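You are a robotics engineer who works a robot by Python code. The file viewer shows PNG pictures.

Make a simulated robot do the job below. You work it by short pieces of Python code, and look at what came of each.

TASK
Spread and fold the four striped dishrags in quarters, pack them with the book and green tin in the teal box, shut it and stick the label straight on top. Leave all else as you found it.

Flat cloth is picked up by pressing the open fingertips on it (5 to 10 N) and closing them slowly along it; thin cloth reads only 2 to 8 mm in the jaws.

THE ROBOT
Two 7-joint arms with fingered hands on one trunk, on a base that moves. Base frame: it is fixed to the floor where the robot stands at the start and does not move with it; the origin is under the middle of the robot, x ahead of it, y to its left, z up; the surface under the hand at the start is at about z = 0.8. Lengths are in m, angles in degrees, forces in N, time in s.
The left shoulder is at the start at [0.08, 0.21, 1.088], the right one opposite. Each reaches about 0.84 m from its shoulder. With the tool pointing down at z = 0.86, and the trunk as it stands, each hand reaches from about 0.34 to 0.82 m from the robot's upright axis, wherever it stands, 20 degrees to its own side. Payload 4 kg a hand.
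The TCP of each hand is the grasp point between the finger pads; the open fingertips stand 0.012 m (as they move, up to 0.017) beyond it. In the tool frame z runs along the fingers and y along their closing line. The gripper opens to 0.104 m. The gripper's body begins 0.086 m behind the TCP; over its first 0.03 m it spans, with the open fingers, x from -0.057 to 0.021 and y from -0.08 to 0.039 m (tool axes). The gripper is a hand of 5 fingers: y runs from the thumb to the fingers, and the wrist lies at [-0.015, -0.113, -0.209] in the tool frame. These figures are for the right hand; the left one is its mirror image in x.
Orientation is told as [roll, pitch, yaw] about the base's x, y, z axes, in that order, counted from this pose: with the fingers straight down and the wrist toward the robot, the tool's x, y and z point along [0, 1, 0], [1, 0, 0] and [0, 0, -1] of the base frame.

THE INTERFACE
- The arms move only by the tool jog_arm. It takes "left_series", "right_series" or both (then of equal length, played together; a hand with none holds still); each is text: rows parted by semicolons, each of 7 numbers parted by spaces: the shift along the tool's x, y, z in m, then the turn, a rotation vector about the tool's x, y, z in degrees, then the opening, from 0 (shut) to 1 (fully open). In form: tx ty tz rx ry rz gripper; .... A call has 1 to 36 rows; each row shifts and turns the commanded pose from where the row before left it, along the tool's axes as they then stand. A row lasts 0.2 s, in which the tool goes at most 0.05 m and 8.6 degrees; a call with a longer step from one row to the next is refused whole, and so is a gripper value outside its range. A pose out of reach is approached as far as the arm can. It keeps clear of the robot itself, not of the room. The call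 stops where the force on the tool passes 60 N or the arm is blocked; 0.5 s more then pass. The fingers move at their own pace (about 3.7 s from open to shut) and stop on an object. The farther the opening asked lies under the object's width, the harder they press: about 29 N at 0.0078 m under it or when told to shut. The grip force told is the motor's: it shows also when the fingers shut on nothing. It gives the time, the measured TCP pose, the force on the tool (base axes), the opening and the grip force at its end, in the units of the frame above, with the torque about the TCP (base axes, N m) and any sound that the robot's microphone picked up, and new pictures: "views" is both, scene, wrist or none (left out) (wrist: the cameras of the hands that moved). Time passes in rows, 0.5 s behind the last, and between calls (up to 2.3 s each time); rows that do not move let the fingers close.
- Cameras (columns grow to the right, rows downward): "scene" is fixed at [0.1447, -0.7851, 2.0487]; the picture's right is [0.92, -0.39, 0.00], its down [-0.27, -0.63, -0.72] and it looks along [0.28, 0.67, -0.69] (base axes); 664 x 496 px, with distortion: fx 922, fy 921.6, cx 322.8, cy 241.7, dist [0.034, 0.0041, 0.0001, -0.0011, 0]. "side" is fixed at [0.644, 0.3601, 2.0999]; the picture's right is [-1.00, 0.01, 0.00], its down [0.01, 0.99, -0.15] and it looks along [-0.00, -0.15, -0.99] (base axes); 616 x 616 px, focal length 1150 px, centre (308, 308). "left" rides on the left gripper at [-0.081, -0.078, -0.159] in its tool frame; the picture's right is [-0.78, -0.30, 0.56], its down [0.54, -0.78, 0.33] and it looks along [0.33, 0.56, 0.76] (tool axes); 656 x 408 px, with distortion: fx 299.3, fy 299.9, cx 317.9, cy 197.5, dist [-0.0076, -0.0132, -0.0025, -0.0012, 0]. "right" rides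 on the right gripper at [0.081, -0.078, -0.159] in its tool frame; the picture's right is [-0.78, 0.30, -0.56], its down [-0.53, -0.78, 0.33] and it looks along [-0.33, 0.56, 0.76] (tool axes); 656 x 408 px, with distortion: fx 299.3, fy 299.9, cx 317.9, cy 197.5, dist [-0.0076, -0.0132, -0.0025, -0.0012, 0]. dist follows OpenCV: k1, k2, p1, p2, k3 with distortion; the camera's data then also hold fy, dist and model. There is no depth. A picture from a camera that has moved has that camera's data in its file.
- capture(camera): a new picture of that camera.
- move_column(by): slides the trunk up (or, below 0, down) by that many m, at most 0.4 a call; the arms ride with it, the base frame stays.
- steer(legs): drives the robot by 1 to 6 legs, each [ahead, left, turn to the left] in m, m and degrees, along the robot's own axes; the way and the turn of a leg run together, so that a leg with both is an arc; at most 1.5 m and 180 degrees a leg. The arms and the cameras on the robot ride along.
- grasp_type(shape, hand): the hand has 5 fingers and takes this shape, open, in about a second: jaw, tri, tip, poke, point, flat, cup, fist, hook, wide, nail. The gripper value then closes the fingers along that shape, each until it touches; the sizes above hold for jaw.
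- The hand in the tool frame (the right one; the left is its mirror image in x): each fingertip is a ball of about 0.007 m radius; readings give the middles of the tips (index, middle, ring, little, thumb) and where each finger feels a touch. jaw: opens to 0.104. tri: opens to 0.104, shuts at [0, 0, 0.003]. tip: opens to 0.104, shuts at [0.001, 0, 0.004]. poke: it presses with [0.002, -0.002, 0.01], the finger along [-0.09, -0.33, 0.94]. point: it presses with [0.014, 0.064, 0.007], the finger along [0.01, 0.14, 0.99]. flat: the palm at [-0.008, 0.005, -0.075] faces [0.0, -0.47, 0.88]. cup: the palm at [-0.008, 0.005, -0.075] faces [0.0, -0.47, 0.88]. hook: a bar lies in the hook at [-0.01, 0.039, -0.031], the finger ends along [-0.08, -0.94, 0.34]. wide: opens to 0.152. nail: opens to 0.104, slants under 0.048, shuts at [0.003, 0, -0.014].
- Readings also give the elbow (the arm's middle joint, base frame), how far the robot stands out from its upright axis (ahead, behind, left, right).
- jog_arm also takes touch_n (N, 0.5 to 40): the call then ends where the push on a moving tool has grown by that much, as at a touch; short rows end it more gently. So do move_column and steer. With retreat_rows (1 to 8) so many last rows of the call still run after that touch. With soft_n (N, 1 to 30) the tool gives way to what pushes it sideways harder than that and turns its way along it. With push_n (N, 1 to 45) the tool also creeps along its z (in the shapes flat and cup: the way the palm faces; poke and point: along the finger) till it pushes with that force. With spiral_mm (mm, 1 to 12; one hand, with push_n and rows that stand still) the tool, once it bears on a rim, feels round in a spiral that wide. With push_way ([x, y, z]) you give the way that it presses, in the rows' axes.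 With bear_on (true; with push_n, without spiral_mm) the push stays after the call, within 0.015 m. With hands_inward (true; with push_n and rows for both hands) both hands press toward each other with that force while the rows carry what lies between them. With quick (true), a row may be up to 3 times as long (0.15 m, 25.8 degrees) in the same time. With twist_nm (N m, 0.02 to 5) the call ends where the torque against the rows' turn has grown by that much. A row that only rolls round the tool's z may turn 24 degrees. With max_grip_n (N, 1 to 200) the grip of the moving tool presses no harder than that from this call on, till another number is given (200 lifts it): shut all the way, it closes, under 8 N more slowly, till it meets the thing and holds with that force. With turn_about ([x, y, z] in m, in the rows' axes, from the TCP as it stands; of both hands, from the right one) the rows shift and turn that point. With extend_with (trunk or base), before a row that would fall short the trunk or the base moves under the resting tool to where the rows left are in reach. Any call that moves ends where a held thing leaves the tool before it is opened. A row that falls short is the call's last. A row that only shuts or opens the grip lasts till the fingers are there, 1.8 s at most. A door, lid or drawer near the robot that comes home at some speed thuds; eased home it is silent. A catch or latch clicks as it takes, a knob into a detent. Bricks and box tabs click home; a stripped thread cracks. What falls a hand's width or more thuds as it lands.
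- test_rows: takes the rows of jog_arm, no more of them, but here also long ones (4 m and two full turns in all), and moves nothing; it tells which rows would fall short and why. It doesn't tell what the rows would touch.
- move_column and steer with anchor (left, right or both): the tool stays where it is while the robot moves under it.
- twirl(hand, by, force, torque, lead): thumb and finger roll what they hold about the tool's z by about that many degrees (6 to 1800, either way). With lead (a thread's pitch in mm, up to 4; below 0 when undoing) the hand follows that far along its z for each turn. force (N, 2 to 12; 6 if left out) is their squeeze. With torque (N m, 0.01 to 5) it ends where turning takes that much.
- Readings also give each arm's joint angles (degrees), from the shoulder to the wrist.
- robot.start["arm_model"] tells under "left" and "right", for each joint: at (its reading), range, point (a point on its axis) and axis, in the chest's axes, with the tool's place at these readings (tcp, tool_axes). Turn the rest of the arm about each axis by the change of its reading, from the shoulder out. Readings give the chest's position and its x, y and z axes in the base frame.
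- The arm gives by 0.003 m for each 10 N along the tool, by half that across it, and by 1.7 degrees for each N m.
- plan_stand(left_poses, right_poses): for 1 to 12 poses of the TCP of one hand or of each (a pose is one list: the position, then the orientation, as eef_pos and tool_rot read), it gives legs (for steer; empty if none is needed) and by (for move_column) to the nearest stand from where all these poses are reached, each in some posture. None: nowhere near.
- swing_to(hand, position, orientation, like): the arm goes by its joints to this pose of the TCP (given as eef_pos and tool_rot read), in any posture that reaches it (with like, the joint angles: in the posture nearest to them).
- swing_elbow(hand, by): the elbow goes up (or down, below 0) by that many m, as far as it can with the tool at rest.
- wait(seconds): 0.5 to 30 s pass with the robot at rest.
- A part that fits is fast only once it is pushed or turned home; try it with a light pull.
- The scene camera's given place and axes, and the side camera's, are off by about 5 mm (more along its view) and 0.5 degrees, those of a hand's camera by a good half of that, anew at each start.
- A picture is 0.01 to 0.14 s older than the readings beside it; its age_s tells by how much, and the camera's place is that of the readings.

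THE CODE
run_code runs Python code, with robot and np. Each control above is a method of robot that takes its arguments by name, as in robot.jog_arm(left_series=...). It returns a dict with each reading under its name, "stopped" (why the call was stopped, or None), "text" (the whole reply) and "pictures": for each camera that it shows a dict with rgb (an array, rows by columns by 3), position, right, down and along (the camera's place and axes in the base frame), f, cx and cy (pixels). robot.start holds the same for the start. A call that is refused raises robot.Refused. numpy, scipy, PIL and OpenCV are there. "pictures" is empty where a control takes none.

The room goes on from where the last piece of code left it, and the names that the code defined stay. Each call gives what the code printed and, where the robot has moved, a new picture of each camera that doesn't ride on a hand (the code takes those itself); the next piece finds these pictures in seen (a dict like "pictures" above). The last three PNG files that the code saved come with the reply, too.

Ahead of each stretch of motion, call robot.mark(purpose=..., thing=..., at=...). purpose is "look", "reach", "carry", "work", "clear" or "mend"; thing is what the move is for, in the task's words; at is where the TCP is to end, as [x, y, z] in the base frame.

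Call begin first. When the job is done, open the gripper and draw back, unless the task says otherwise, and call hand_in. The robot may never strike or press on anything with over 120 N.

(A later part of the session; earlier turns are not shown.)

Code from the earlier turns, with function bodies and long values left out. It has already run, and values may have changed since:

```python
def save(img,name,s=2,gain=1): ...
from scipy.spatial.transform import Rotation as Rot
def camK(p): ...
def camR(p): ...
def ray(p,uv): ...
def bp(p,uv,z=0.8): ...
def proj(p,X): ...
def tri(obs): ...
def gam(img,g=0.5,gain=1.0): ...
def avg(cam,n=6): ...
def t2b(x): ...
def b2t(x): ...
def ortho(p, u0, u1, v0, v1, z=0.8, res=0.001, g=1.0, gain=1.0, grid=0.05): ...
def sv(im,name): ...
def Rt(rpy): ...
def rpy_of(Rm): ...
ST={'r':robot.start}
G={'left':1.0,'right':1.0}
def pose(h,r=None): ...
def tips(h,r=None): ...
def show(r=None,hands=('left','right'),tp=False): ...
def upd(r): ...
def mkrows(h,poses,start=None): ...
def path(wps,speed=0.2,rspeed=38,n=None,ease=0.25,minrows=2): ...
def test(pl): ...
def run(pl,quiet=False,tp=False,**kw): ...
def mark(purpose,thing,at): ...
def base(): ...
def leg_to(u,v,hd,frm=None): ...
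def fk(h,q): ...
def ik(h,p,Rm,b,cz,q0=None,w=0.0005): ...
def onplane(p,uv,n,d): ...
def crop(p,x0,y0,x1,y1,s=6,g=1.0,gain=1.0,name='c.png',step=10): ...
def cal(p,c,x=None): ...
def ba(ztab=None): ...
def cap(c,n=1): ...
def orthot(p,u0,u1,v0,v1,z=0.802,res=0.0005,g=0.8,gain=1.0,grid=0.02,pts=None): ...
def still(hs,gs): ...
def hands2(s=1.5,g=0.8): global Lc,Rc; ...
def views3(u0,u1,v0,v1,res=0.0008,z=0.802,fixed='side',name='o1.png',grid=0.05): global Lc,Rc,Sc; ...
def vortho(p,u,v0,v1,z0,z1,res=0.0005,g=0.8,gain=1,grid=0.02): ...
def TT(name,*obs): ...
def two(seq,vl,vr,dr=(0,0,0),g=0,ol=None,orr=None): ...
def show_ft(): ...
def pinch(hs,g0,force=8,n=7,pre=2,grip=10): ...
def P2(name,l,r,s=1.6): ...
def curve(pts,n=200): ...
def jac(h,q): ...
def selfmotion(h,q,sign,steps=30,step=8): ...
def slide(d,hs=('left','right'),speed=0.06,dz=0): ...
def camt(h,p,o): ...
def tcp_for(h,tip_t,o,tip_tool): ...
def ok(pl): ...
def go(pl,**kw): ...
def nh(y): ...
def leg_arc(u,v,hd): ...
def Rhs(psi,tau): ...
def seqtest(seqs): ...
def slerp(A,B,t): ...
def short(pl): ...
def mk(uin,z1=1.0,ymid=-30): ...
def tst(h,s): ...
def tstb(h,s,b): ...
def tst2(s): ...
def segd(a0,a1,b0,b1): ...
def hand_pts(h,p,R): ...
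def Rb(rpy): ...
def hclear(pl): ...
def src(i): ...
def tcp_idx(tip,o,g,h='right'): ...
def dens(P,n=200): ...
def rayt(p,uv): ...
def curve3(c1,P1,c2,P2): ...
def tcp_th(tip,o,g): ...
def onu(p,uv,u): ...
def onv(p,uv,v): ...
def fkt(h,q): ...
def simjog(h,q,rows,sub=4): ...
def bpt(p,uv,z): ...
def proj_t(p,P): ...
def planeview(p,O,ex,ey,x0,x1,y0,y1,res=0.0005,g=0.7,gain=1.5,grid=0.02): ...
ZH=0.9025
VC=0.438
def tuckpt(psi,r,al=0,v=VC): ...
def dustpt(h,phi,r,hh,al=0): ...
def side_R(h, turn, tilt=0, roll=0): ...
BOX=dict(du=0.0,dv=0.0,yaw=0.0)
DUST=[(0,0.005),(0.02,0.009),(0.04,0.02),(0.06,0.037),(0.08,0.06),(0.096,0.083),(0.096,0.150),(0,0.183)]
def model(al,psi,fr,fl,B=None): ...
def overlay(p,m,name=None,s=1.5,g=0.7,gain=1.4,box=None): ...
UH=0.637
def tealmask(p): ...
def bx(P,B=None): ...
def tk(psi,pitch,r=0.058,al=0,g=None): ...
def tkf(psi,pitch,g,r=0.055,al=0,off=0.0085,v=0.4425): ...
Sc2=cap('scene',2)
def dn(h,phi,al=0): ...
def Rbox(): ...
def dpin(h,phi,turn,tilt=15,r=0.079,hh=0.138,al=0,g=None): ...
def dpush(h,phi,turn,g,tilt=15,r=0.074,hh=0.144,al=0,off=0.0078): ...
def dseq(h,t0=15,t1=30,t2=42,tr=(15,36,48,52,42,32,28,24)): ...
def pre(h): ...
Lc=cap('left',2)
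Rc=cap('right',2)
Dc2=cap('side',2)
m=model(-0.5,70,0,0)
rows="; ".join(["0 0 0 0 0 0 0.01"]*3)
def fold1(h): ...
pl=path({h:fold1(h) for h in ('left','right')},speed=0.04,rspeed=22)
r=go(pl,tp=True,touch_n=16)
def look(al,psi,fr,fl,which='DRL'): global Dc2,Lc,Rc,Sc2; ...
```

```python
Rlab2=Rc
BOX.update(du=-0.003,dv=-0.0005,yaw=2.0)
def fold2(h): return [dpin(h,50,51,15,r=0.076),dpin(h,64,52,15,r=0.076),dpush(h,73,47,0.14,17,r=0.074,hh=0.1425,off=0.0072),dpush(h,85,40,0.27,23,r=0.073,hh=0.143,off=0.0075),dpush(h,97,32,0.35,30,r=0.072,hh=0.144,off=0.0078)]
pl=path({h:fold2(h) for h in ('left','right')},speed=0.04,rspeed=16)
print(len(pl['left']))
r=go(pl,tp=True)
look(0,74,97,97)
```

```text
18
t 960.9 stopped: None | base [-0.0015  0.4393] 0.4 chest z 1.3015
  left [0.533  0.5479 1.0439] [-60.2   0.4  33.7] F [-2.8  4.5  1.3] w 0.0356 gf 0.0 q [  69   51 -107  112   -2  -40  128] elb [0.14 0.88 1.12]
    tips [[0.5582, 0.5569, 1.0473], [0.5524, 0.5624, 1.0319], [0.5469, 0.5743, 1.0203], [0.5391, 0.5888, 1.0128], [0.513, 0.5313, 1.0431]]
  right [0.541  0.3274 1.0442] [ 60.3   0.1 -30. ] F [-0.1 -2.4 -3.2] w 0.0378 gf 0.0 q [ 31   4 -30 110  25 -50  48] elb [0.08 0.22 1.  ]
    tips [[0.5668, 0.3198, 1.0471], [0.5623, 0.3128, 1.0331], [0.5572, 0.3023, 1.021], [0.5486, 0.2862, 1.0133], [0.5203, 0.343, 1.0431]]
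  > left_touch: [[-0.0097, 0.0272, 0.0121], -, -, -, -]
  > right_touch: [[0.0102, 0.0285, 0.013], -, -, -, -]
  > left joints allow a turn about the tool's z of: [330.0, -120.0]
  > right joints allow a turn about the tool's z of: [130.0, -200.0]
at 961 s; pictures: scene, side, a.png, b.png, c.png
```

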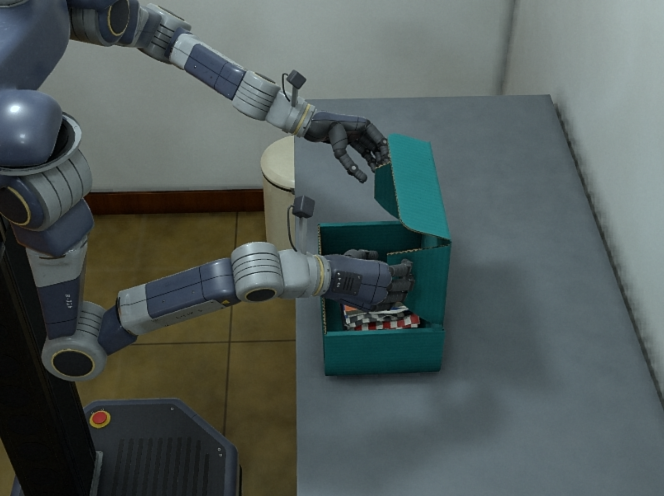

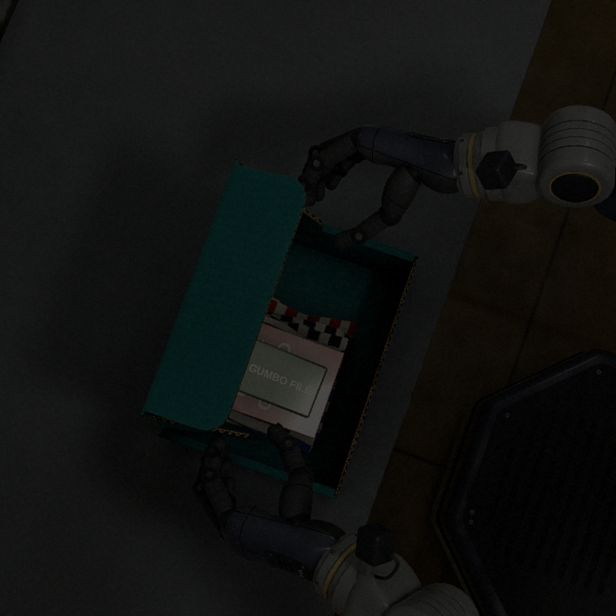

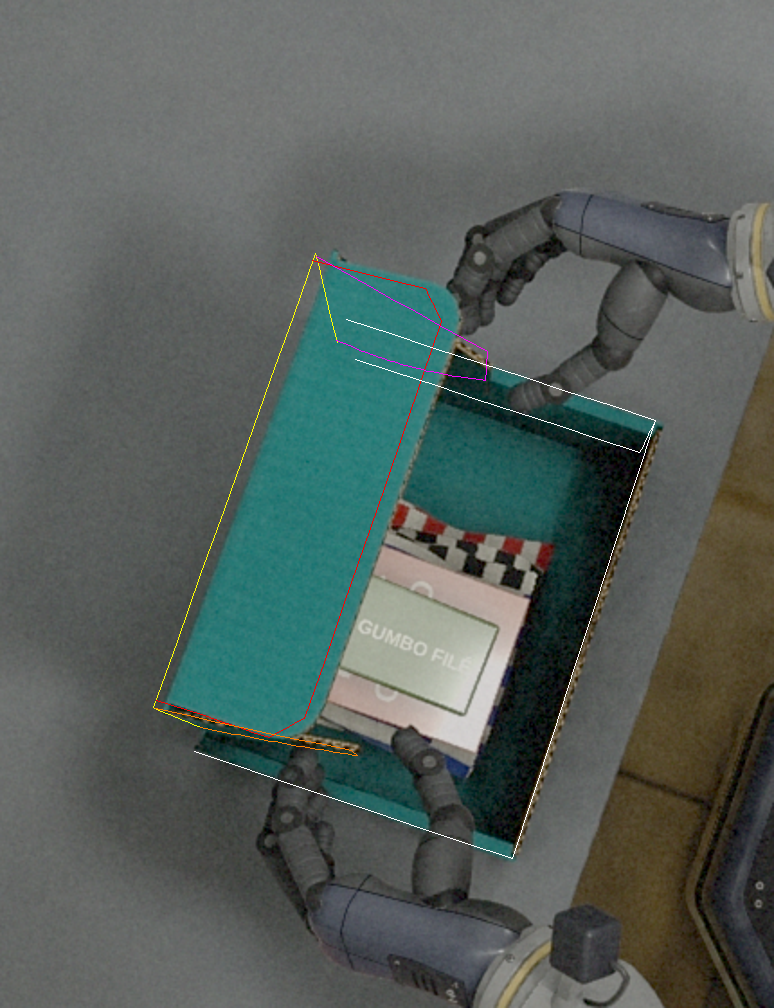

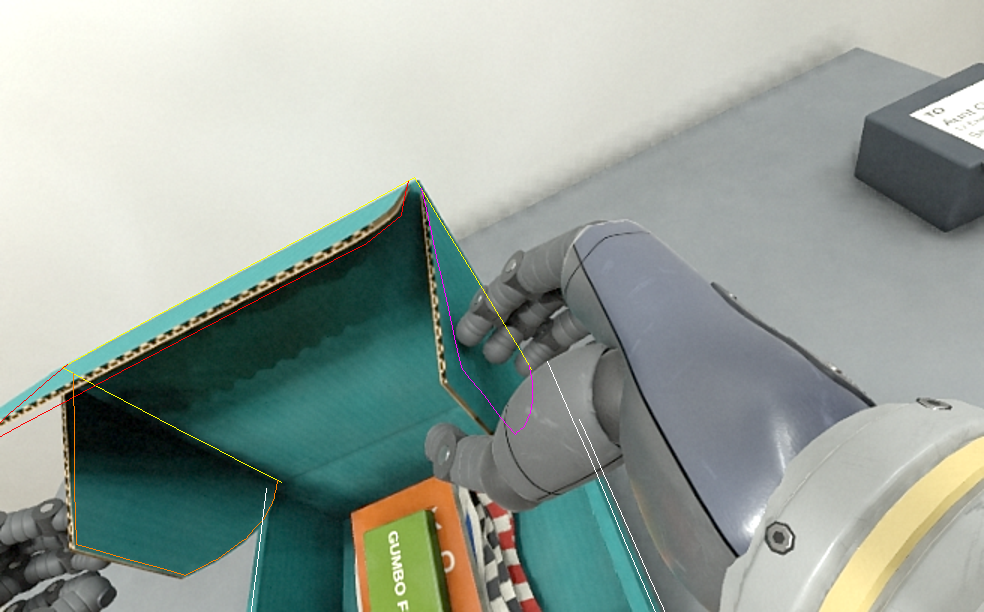

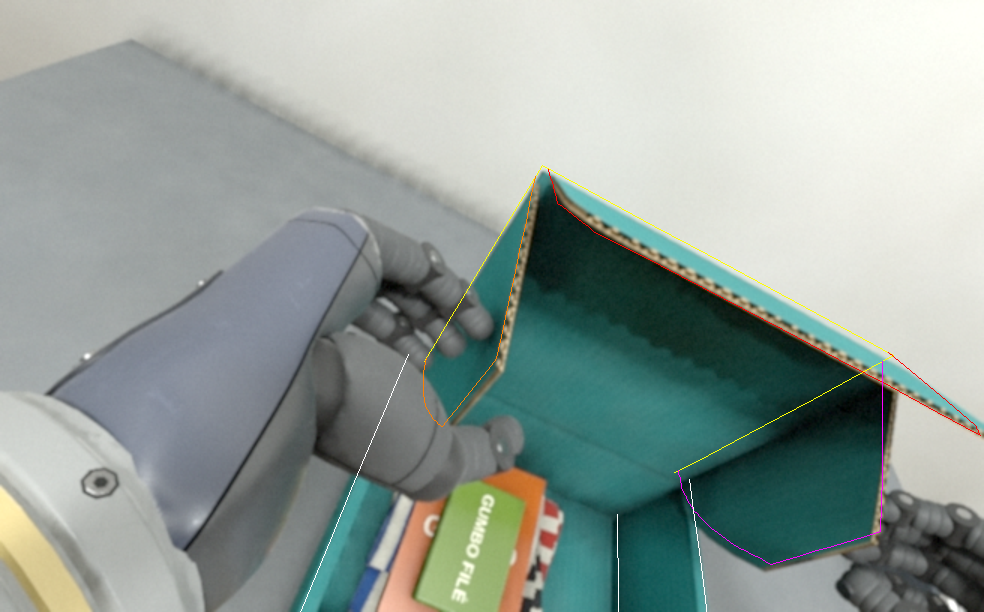

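```python
BOX.update(du=-0.0062,dv=0.0,yaw=1.5)
def lidframe(P,al):
    c=np.array([0.54,VC,0.80]); Q=Rbox().T@(np.array(P)-c-np.array([BOX['du'],BOX['dv'],0]))+c
    a=np.radians(al); x=UH-Q[0]; z=Q[2]-ZH
    return np.array([x*np.cos(a)-z*np.sin(a), Q[1], x*np.sin(a)+z*np.cos(a)])  # d, v, h
def fromlid(d,v,hh,al):
    a=np.radians(al); return bx([UH-hh*np.sin(a)-d*np.cos(a),v,ZH+hh*np.cos(a)-d*np.sin(a)])[0]
TIP={h:lidframe(tips(h)[0],1.3) for h in ('left','right')}; print(TIP)
IDX={h:pose(h)[1].T@(tips(h)[0]-pose(h)[0]) for h in ('left','right')}; print(IDX)
def low(h,al,turn,tilt,out=0.0):
    s=-1 if h=='right' else 1
    Rm=Rbox()@side_R(h,turn,tilt); d,v,hh=TIP[h]
    return (fromlid(d,v+s*out,hh,al)-Rm@IDX[h],Rm,None)
mark('work','teal box lid',low('right',52,24,42)[0])
pl=path({h:[low(h,10,31,32),low(h,19,29.5,34),low(h,28,28,36)] for h in ('left','right')},speed=0.045,rspeed=16)
r=go(pl,tp=True)
look(28,74,102,99,'DSR')
```

```text
{'left': array([0.0662, 0.5562, 0.1464]), 'right': array([0.0638, 0.319 , 0.1461])}
{'left': array([-0.0064,  0.0259,  0.0039]), 'right': array([0.0057, 0.0261, 0.004 ])}
t 964.5 stopped: None | base [-0.0015  0.4393] 0.4 chest z 1.3018
  left [0.4742 0.5467 0.9982] [-53.9   0.   29.7] F [-2.2  1.5 -0.2] w 0.0358 gf 0.0 q [  79   51 -122  116   -9  -39  126] elb [0.11 0.88 1.12]
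    tips [[0.4997, 0.5534, 1.0011], [0.4941, 0.5609, 0.9866], [0.4889, 0.5743, 0.9765], [0.4818, 0.5899, 0.9709], [0.453, 0.5316, 0.9969]]
  right [0.4822 0.3246 0.9991] [ 54.2  -0.3 -26.6] F [ 1.6  0.9 -2.6] w 0.0372 gf 0.0 q [ 33 -10 -26 114  28 -51  30] elb [0.02 0.26 1.01]
    tips [[0.5082, 0.3192, 1.0018], [0.5038, 0.3102, 0.9885], [0.4989, 0.2983, 0.9777], [0.491, 0.2811, 0.9719], [0.4605, 0.3389, 0.9975]]
  > left joints allow a turn about the tool's z of: [330.0, -120.0]
  > right joints allow a turn about the tool's z of: [130.0, -210.0]
at 964 s; pictures: scene, side, a.png, d.png, b.png
```

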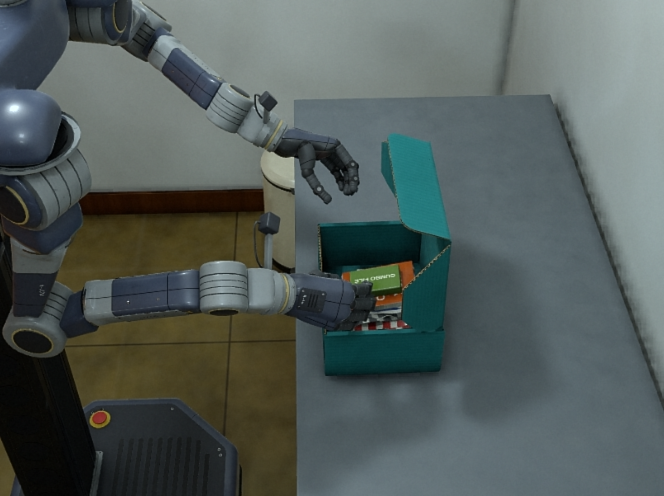

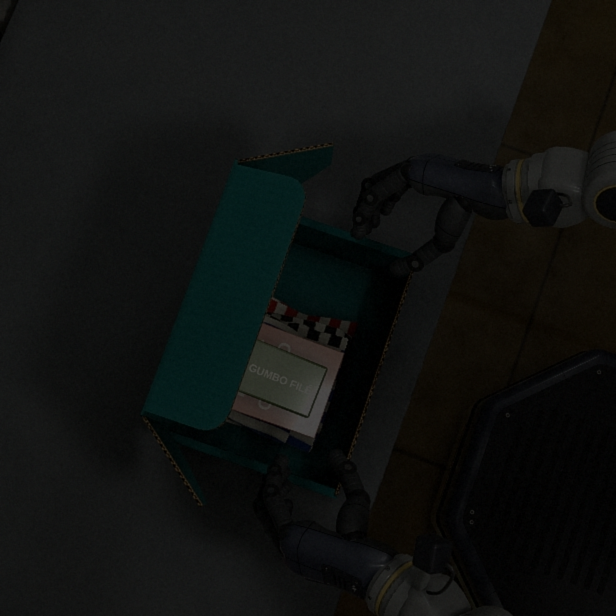

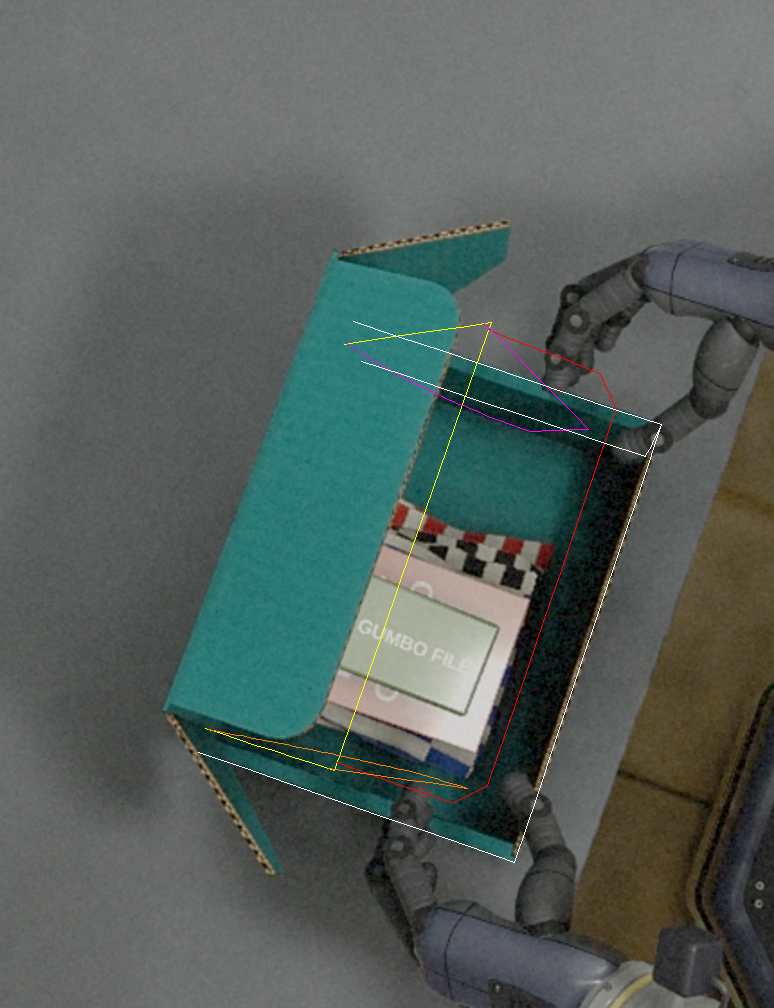

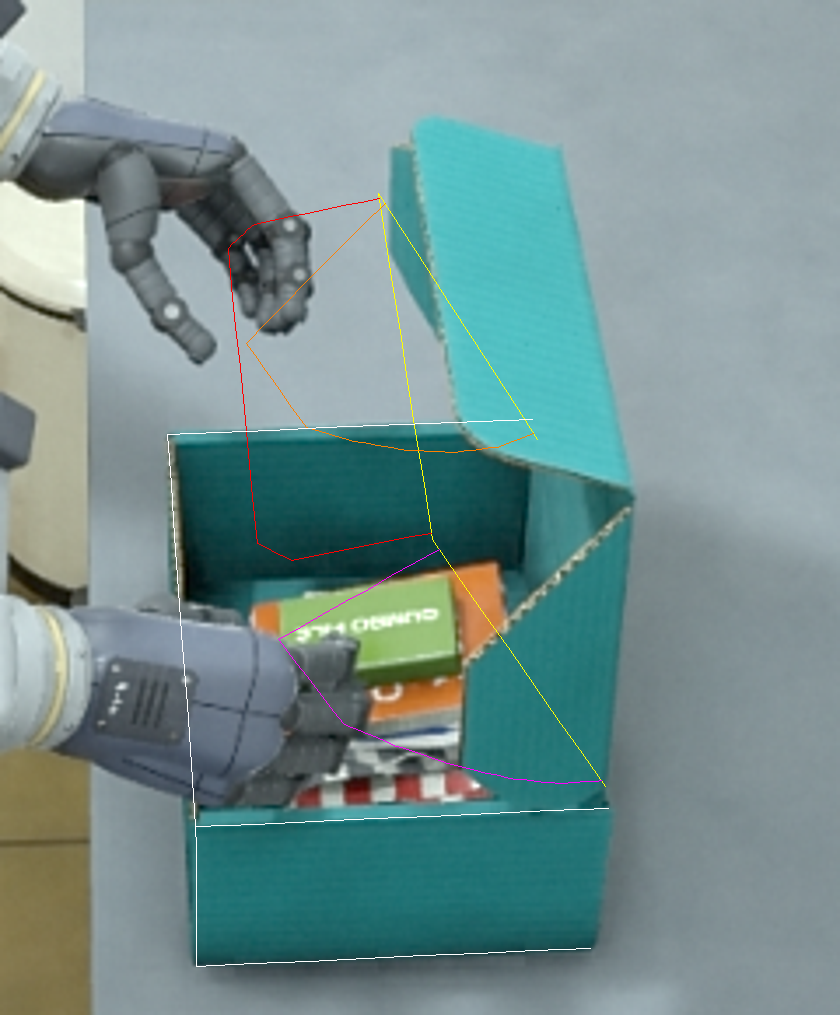

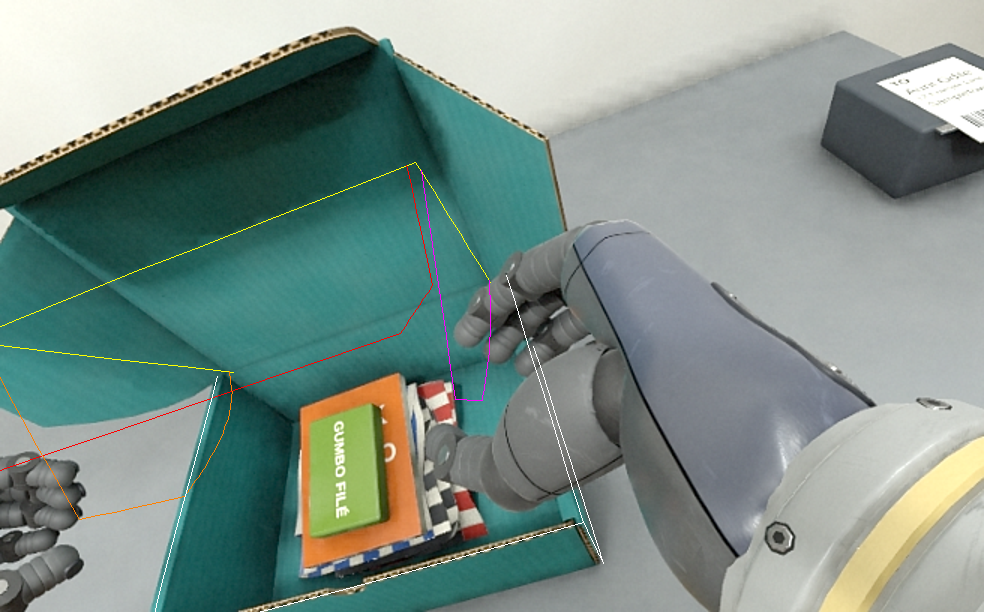

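```python
look(1.2,74,57,52,'D')
def Ral(al): return Rot.from_euler('y',-al,degrees=True).as_matrix()
def cgrip(h,phi,g,al=1.0,turn=-17,tilt=15,r=0.060,hh=0.148,off=0.0085,out=0.0,roll=None):
    s=-1 if h=='right' else 1
    Rm=Rbox()@Ral(al if roll is None else roll)@side_R(h,turn,tilt)
    tip=bx(dustpt(h,phi,r,hh,al)+off*dn(h,phi,al)+np.array([0,s*out,0]))[0]
    return (tcp_th(tip,Rm,g),Rm,g)
def cseq(h):
    s=-1 if h=='right' else 1
    c0=cgrip(h,55,0.55,out=0.012); p,Rm=pose(h)
    return [(np.array([0.49,VC+s*0.20,1.02]),slerp(Rm,c0[1],0.25),0.42),(np.array([0.55,VC+s*0.225,1.045]),slerp(Rm,c0[1],0.65),0.5),cgrip(h,55,0.55,out=0.04),c0]
def cseq2(h): return [cgrip(h,55,0.55),cgrip(h,75,0.55),cgrip(h,96,0.55),cgrip(h,96,0.55,20),cgrip(h,96,0.55,40),cgrip(h,94,0.55,58)]
for h in ('right','left'):
    pl=path({h:cseq(h)+cseq2(h)},speed=0.1,n=34)
    print(h,robot.test_rows(**{h+'_series':mkrows(h,pl[h])})['text']); Q=simjog(h,ST['r'][h+'_joint angles'],pl[h])
    for q,row in list(zip(Q,pl[h]))[::3]: print('  ',np.round(q).astype(int),np.round(row[0],3),np.round(fkt(h,q)[2][3],2),np.round(fkt(h,q)[2][5],2))
```

```text
right every row is in reach
right fingertips at the last pose, as now bent (base frame): [[0.589, 0.129, 0.982], [0.601, 0.12, 0.974], [0.612, 0.109, 0.969], [0.62, 0.09, 0.967], [0.563, 0.12, 0.938]]
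   [ 33  -9 -25 114  30 -52  29] [0.482 0.32  1.   ] [0.02 0.26 1.01] [0.3  0.21 1.11]
   [ 36  -7 -20 113  39 -58  22] [0.483 0.292 1.004] [0.03 0.25 1.01] [0.31 0.18 1.11]
   [ 40   1 -14 107  52 -69  14] [0.487 0.253 1.014] [0.07 0.23 1.  ] [0.32 0.11 1.11]
   [ 42  15 -12  93  65 -80   8] [0.508 0.224 1.031] [0.12 0.19 1.01] [0.37 0.05 1.12]
   [ 38  35 -12  65  79 -86  -2] [0.56  0.214 1.046] [0.2  0.13 1.04] [0.47 0.   1.11]
   [ 28  55 -12  27  87 -89 -18] [0.616 0.235 1.05 ] [0.29 0.12 1.11] [0.57 0.01 1.09]
   [ 24  54 -12  28  88 -86 -18] [0.624 0.278 1.051] [0.29 0.13 1.11] [0.58 0.05 1.09]
   [ 21  46 -13  43  87 -82 -10] [0.607 0.326 1.051] [0.27 0.15 1.08] [0.56 0.09 1.09]
   [ 23  33 -10  56  91 -83 -28] [0.56  0.325 1.034] [0.22 0.17 1.04] [0.51 0.09 1.06]
   [ 25  25  -8  58  97 -86 -52] [0.522 0.324 1.003] [0.18 0.18 1.02] [0.47 0.09 1.  ]
   [ 25  22  -6  54 101 -90 -71] [0.502 0.323 0.975] [0.17 0.19 1.02] [0.45 0.09 0.96]
   [ 25  22  -6  49 102 -93 -81] [0.495 0.321 0.96 ] [0.17 0.19 1.02] [0.44 0.09 0.94]
left every row is in reach
left fingertips at the last pose, as now bent (base frame): [[0.659, 0.323, 0.981], [0.674, 0.322, 0.974], [0.69, 0.324, 0.969], [0.707, 0.333, 0.968], [0.646, 0.346, 0.938]]
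   [  79   51 -122  116   -8  -38  127] [0.474 0.551 0.999] [0.11 0.89 1.12] [0.29 0.65 1.11]
   [  82   58 -122  115   -4  -31  127] [0.476 0.579 1.003] [0.09 0.91 1.15] [0.29 0.68 1.11]
   [  84   69 -121  110    3  -13  128] [0.482 0.619 1.012] [0.09 0.93 1.2 ] [0.31 0.74 1.12]
   [  78   79 -121   98    9   10  132] [0.503 0.649 1.028] [0.12 0.94 1.26] [0.35 0.81 1.12]
   [  64   82 -121   72   11   40  139] [0.552 0.663 1.045] [0.19 0.92 1.27] [0.44 0.86 1.11]
   [  42   76 -118   37   12   68  144] [0.606 0.644 1.05 ] [0.28 0.86 1.24] [0.54 0.87 1.09]
   [  38   75 -117   37   12   66  144] [0.615 0.601 1.051] [0.3  0.84 1.23] [0.56 0.83 1.09]
   [  39   76 -116   49   13   55  142] [0.6   0.553 1.051] [0.29 0.85 1.24] [0.55 0.78 1.09]
   [  50   68 -112   61    9   51  118] [0.553 0.552 1.033] [0.24 0.88 1.2 ] [0.49 0.78 1.05]
   [  57   57 -110   63    4   56   95] [0.515 0.551 1.003] [0.2  0.88 1.15] [0.45 0.78 1.  ]
   [  59   50 -108   58    1   64   80] [0.496 0.552 0.975] [0.18 0.86 1.12] [0.43 0.78 0.96]
   [  58   47 -107   54   -1   69   73] [0.489 0.552 0.96 ] [0.18 0.85 1.1 ] [0.42 0.78 0.94]
at 964 s; pictures: scene, side, a.png
```

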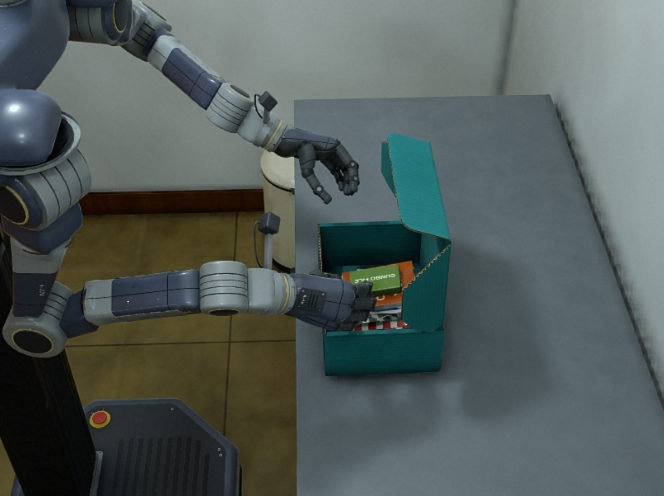

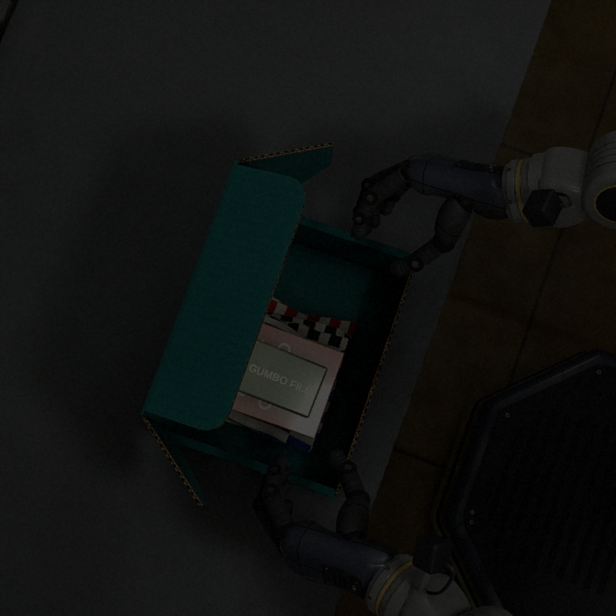

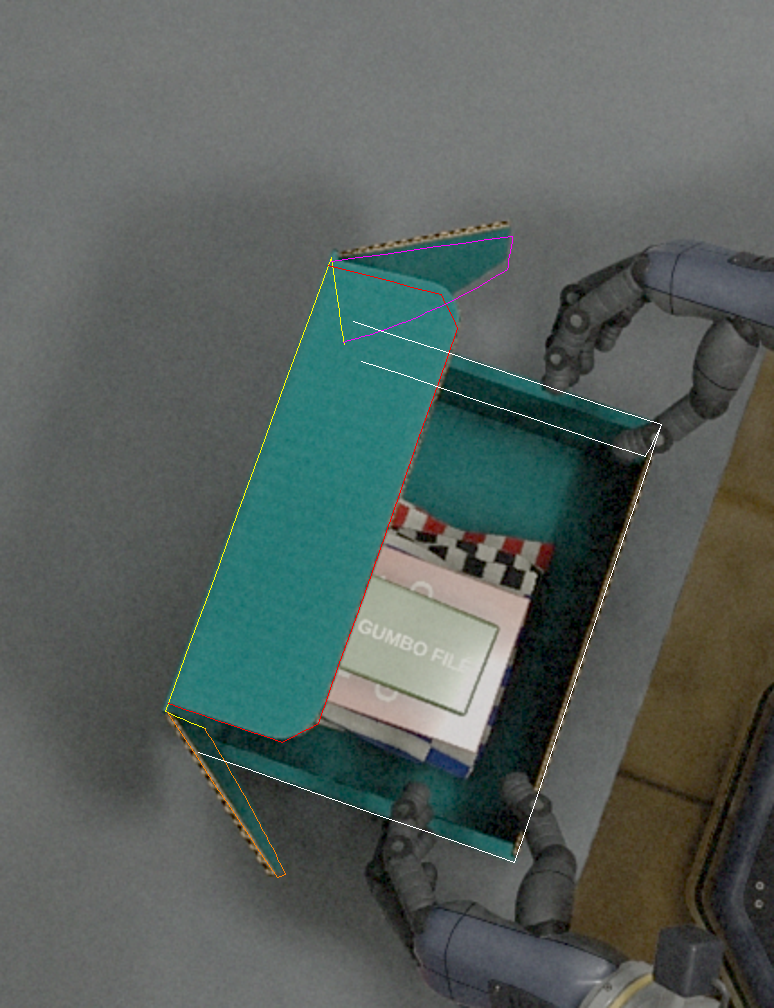

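```python
def tipsof(h,p,Rm,g):
    s=1 if h=='right' else -1
    L=np.array([[0.006*s,0.007+0.052*g,0.004],[-0.011*s,0.007+0.052*g,0.004],[-0.027*s,0.008+0.052*g,0],[-0.042*s,0.01+0.047*g,-0.015],[0,-0.008-0.052*g,0.003],[0,-0.02-0.045*g,-0.03],[0.006*s,0.02+0.052*g,-0.025]])
    return p+L@Rm.T
def flappts(h,phi,al):
    return bx([dustpt(h,phi,r_,h_,al) for r_ in np.linspace(0,0.096,13) for h_ in np.linspace(np.interp(r_,[d[0] for d in DUST[:6]],[d[1] for d in DUST[:6]]),0.183-0.344*r_,16)])
def cseq(h):
    s=-1 if h=='right' else 1
    c0=cgrip(h,51,0.55,out=0.008); p,Rm=pose(h)
    return [(np.array([0.48,VC+s*0.20,1.02]),slerp(Rm,c0[1],0.25),0.42),(np.array([0.545,VC+s*0.228,1.045]),slerp(Rm,c0[1],0.65),0.5),cgrip(h,51,0.55,out=0.04),c0]
pl=path({h:cseq(h) for h in ('left','right')},speed=0.14)
for h in pl:
    F=flappts(h,51,1.2); print(h,[round(float(np.linalg.norm(tipsof(h,*row)[:,None]-F[None],axis=2).min()),3) for row in pl[h]])
mark('mend','teal box side flaps',pl['right'][-1][0])
r=go(pl,tp=True)
look(1.2,74,53,50,'DRL')
```

```text
left [0.057, 0.049, 0.046, 0.044, 0.045, 0.041, 0.041, 0.052, 0.046, 0.042, 0.042, 0.033, 0.021, 0.014]
right [0.056, 0.05, 0.05, 0.05, 0.053, 0.047, 0.04, 0.046, 0.05, 0.042, 0.043, 0.033, 0.021, 0.014]
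t 967.9 stopped: None | base [-0.0015  0.4393] 0.4 chest z 1.3012
  left [0.6186 0.6034 1.0509] [-74.7  -0.9 -15.6] F [-0.9  1.9  0.3] w 0.0566 gf 0.0 q [  38   75 -116   36   11   66  145] elb [0.3  0.84 1.23]
    tips [[0.6512, 0.5884, 1.0559], [0.6526, 0.5929, 1.0399], [0.6559, 0.6002, 1.0251], [0.6623, 0.6155, 1.0149], [0.5835, 0.6098, 1.0495]]
  right [0.6279 0.2775 1.05  ] [74.7 -0.6 18.9] F [ 0.4 -0.2 -1.3] w 0.0566 gf 0.1 q [ 23  55 -12  28  88 -86 -17] elb [0.3  0.13 1.11]
    tips [[0.6587, 0.2939, 1.0552], [0.6611, 0.2897, 1.0387], [0.6641, 0.283, 1.0229], [0.672, 0.2684, 1.0118], [0.5927, 0.2689, 1.0488]]
  > left joints allow a turn about the tool's z of: [20.0, -30.0]
  > right joints allow a turn about the tool's z of: [80.0, -10.0]
at 968 s; pictures: scene, side, a.png, b.png, c.png
```

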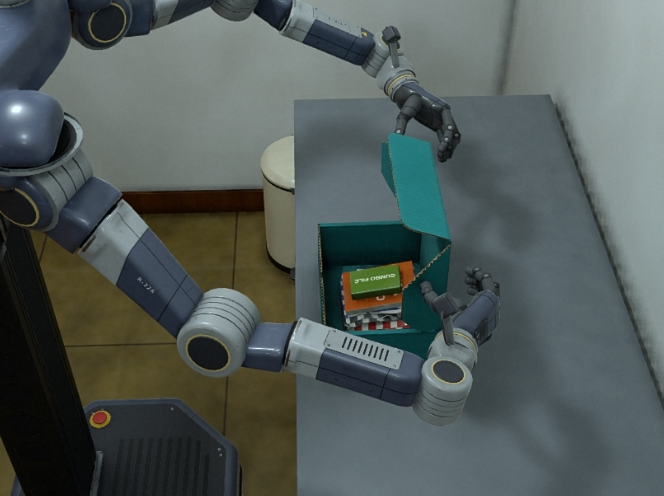

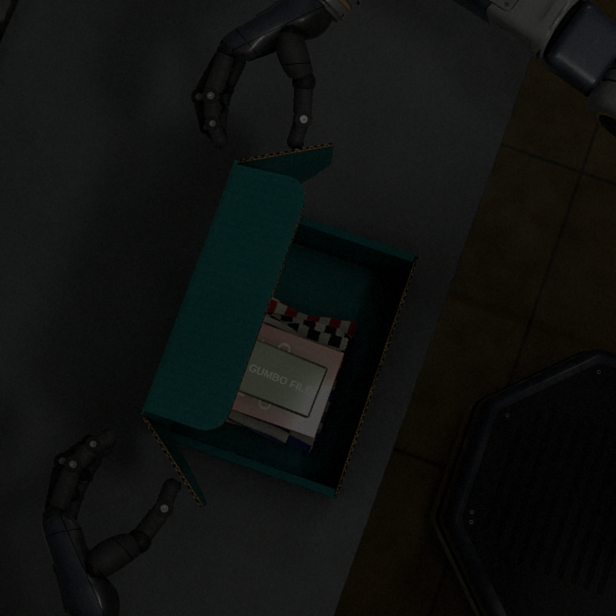

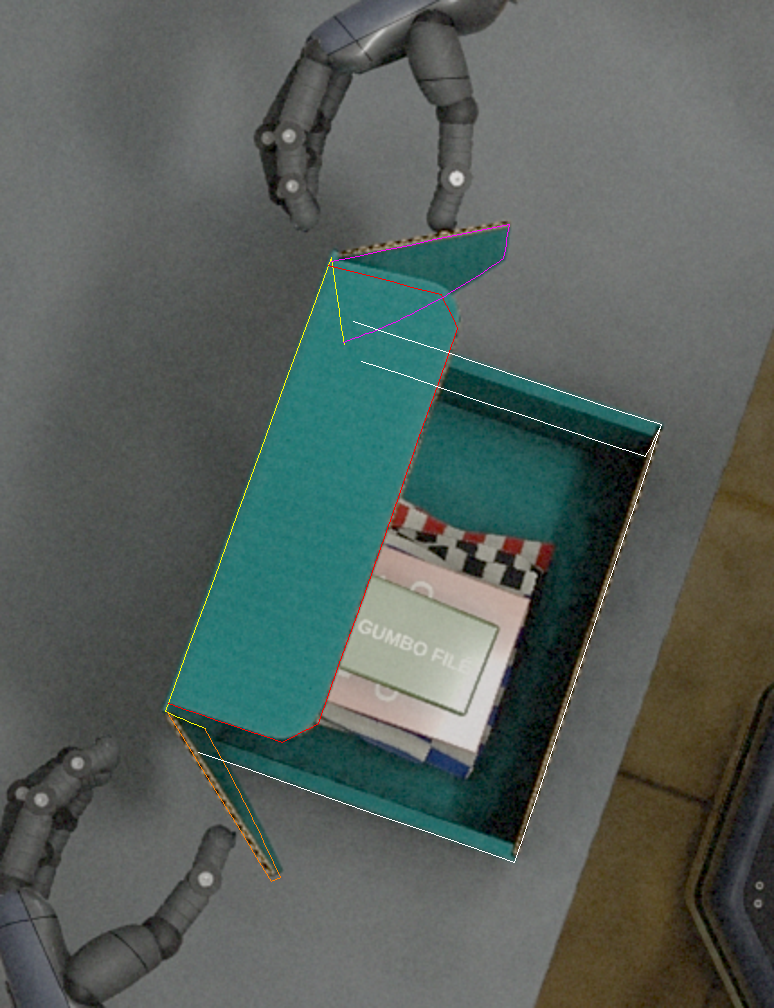

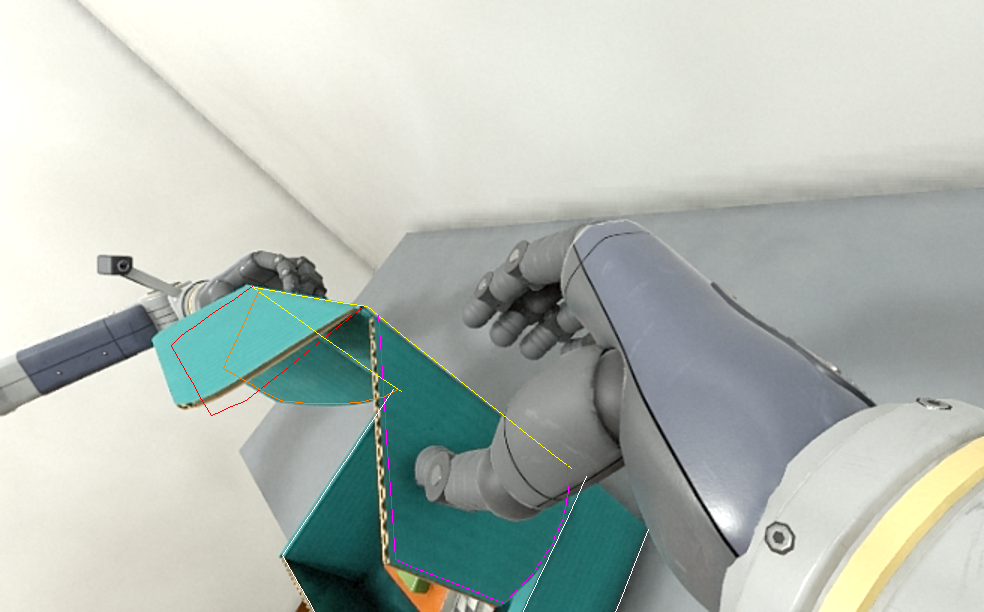

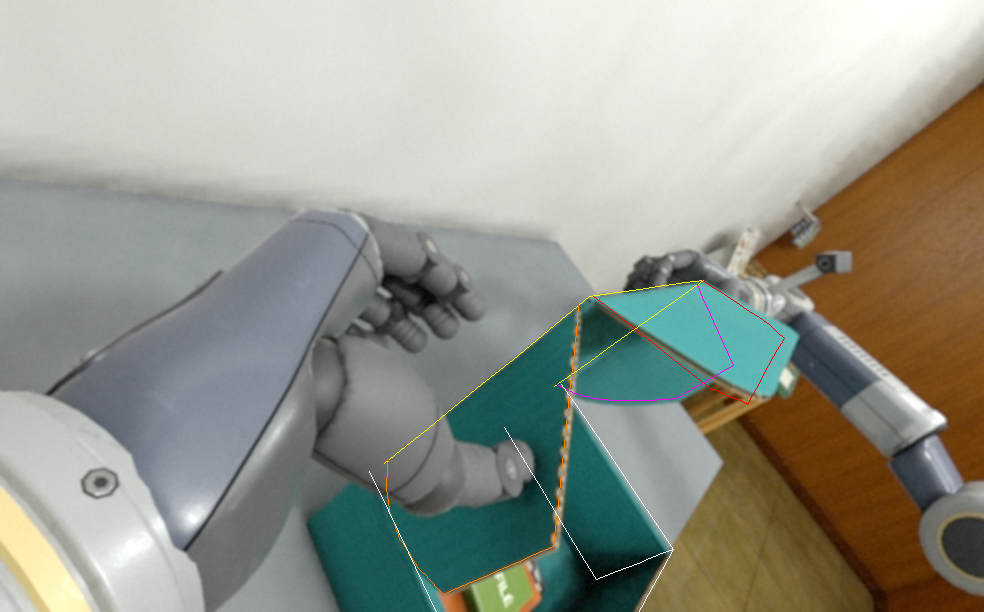

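```python
mark('work','teal box lid',cgrip('right',94,0.55,58)[0])
def c2(h): return [cgrip(h,58,0.55,r=0.059),cgrip(h,76,0.55,r=0.058),cgrip(h,96,0.55,r=0.057),cgrip(h,96,0.55,10,r=0.057),cgrip(h,96,0.55,22,r=0.057)]
pl=path({h:c2(h) for h in ('left','right')},speed=0.04,rspeed=14)
print(len(pl['left']))
r=go(pl,tp=True,touch_n=14)
look(21,74,96,96,'DSR')
```

```text
19
t 973.2 stopped: None | base [-0.0015  0.4393] 0.4 chest z 1.3018
  left [0.5514 0.5529 1.0317] [-68.  -20.9 -17. ] F [-0.9  2.6  1.3] w 0.0588 gf 0.0 q [  51   67 -111   62    8   52  116] elb [0.23 0.88 1.19]
    tips [[0.5807, 0.538, 1.0483], [0.5871, 0.5424, 1.0335], [0.5955, 0.5498, 1.0209], [0.6052, 0.5652, 1.0139], [0.5177, 0.5599, 1.0183]]
  right [0.5577 0.3246 1.0323] [ 68.  -20.9  19.8] F [ 2.7 -1.4  1.2] w 0.0563 gf 0.5 q [ 24  32 -11  58  92 -82 -30] elb [0.21 0.17 1.04]
    tips [[0.5846, 0.3407, 1.0485], [0.591, 0.3363, 1.0329], [0.5973, 0.3277, 1.02], [0.6059, 0.3131, 1.0102], [0.5252, 0.3167, 1.0174]]
  > left_touch: [-, -, -, -, [-0.0021, -0.0369, 0.0102]]
  > right_touch: [[0.0059, 0.0289, 0.0065], -, [-0.0275, 0.0249, 0.0019], -, [0.0004, -0.0329, 0.0091]]
  > left joints allow a turn about the tool's z of: [50.0, -60.0]
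  > right joints allow a turn about the tool's z of: [150.0, -40.0]
at 973 s; pictures: scene, side, a.png, d.png, b.png
```

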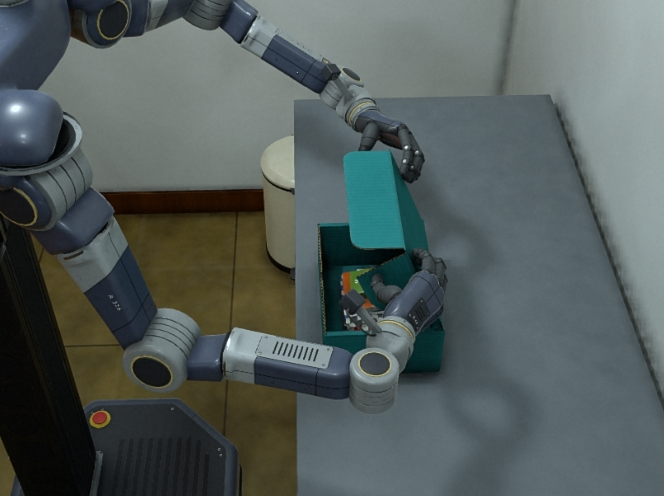

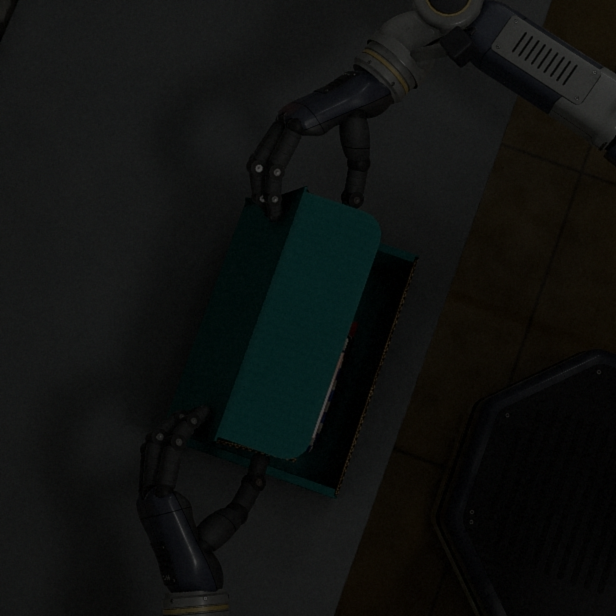

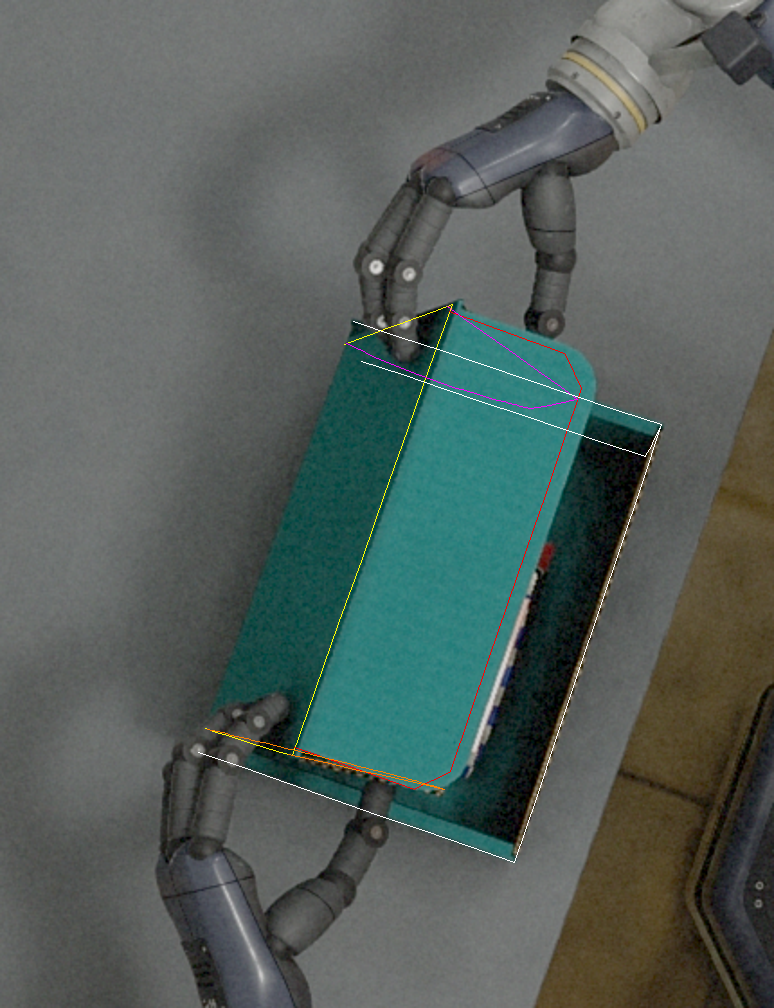

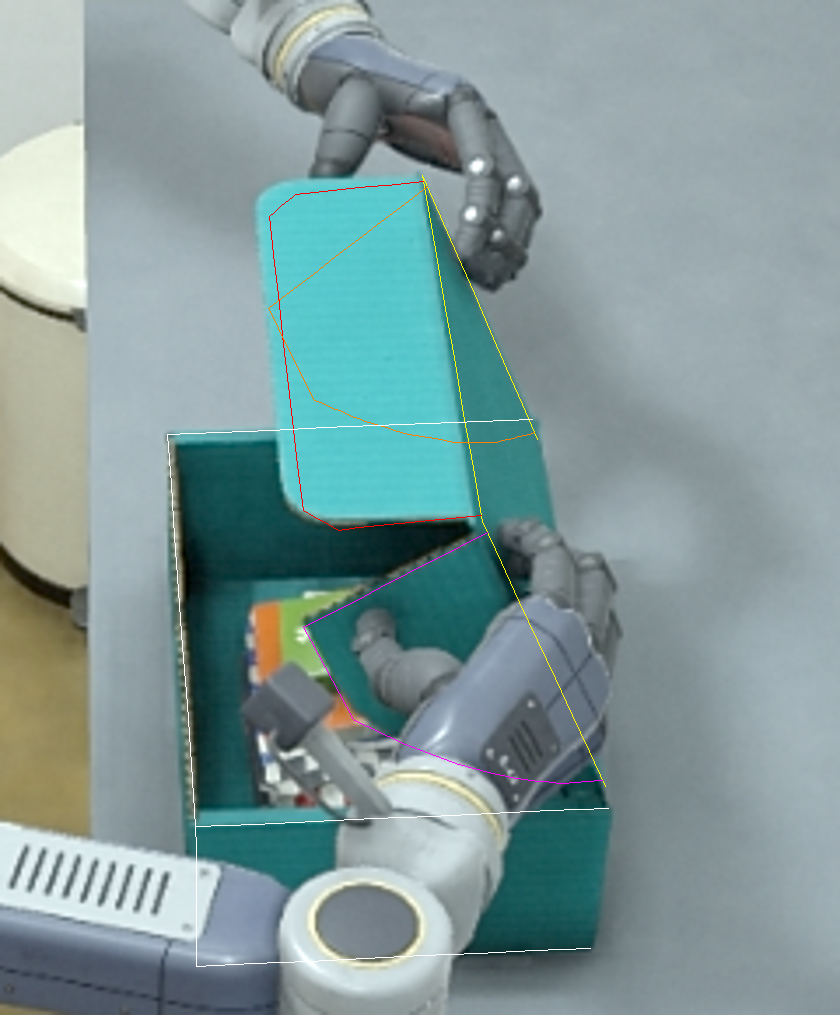

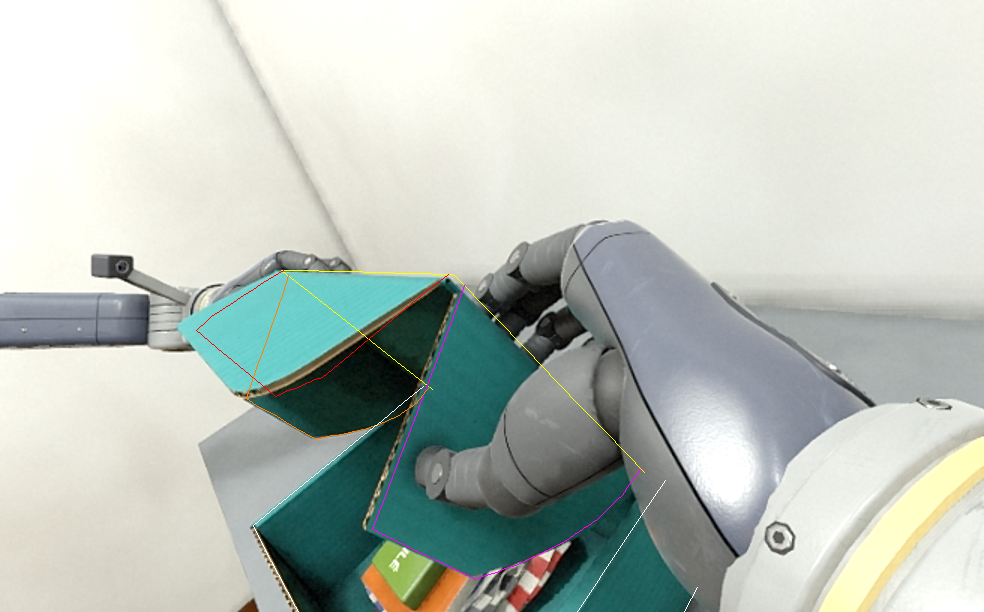

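```python
def c3(h): return [cgrip(h,96,0.55,34,r=0.057),cgrip(h,96,0.55,46,r=0.057),cgrip(h,94,0.55,57,r=0.057)]
pl=path({h:c3(h) for h in ('left','right')},speed=0.04,rspeed=14)
r=go(pl,tp=True,touch_n=12)
look(57,72,94,94,'DRL')
```

```text
t 977.8 stopped: None | base [-0.0015  0.4393] 0.4 chest z 1.3018
  left [0.4916 0.5513 0.965 ] [-51.  -53.3 -27.6] F [-2.9  2.3  0.9] w 0.0571 gf 0.1 q [  58   48 -106   55   -2   68   75] elb [0.18 0.85 1.1 ]
    tips [[0.5062, 0.5363, 0.9952], [0.5199, 0.5408, 0.9868], [0.5339, 0.5483, 0.9814], [0.5458, 0.5638, 0.9813], [0.4716, 0.5585, 0.9347]]
  right [0.4973 0.3217 0.9652] [ 51.  -53.3  30.6] F [ 1.7 -0.5 -0.4] w 0.0566 gf 1.0 q [ 24  22  -5  51 102 -92 -79] elb [0.17 0.19 1.02]
    tips [[0.51, 0.3373, 0.9942], [0.5242, 0.3332, 0.985], [0.5368, 0.3248, 0.9778], [0.5497, 0.3104, 0.9744], [0.4793, 0.3143, 0.9342]]
  > left_touch: [[-0.007, 0.0293, 0.0058], -, -, -, [-0.0031, -0.0365, 0.01]]
  > right_touch: [[0.006, 0.0295, 0.0058], -, [-0.0275, 0.0252, 0.0022], -, [0.001, -0.0334, 0.0088]]
  > left joints allow a turn about the tool's z of: [70.0, -110.0]
  > right joints allow a turn about the tool's z of: [240.0, -40.0]
at 978 s; pictures: scene, side, a.png, b.png, c.png
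```

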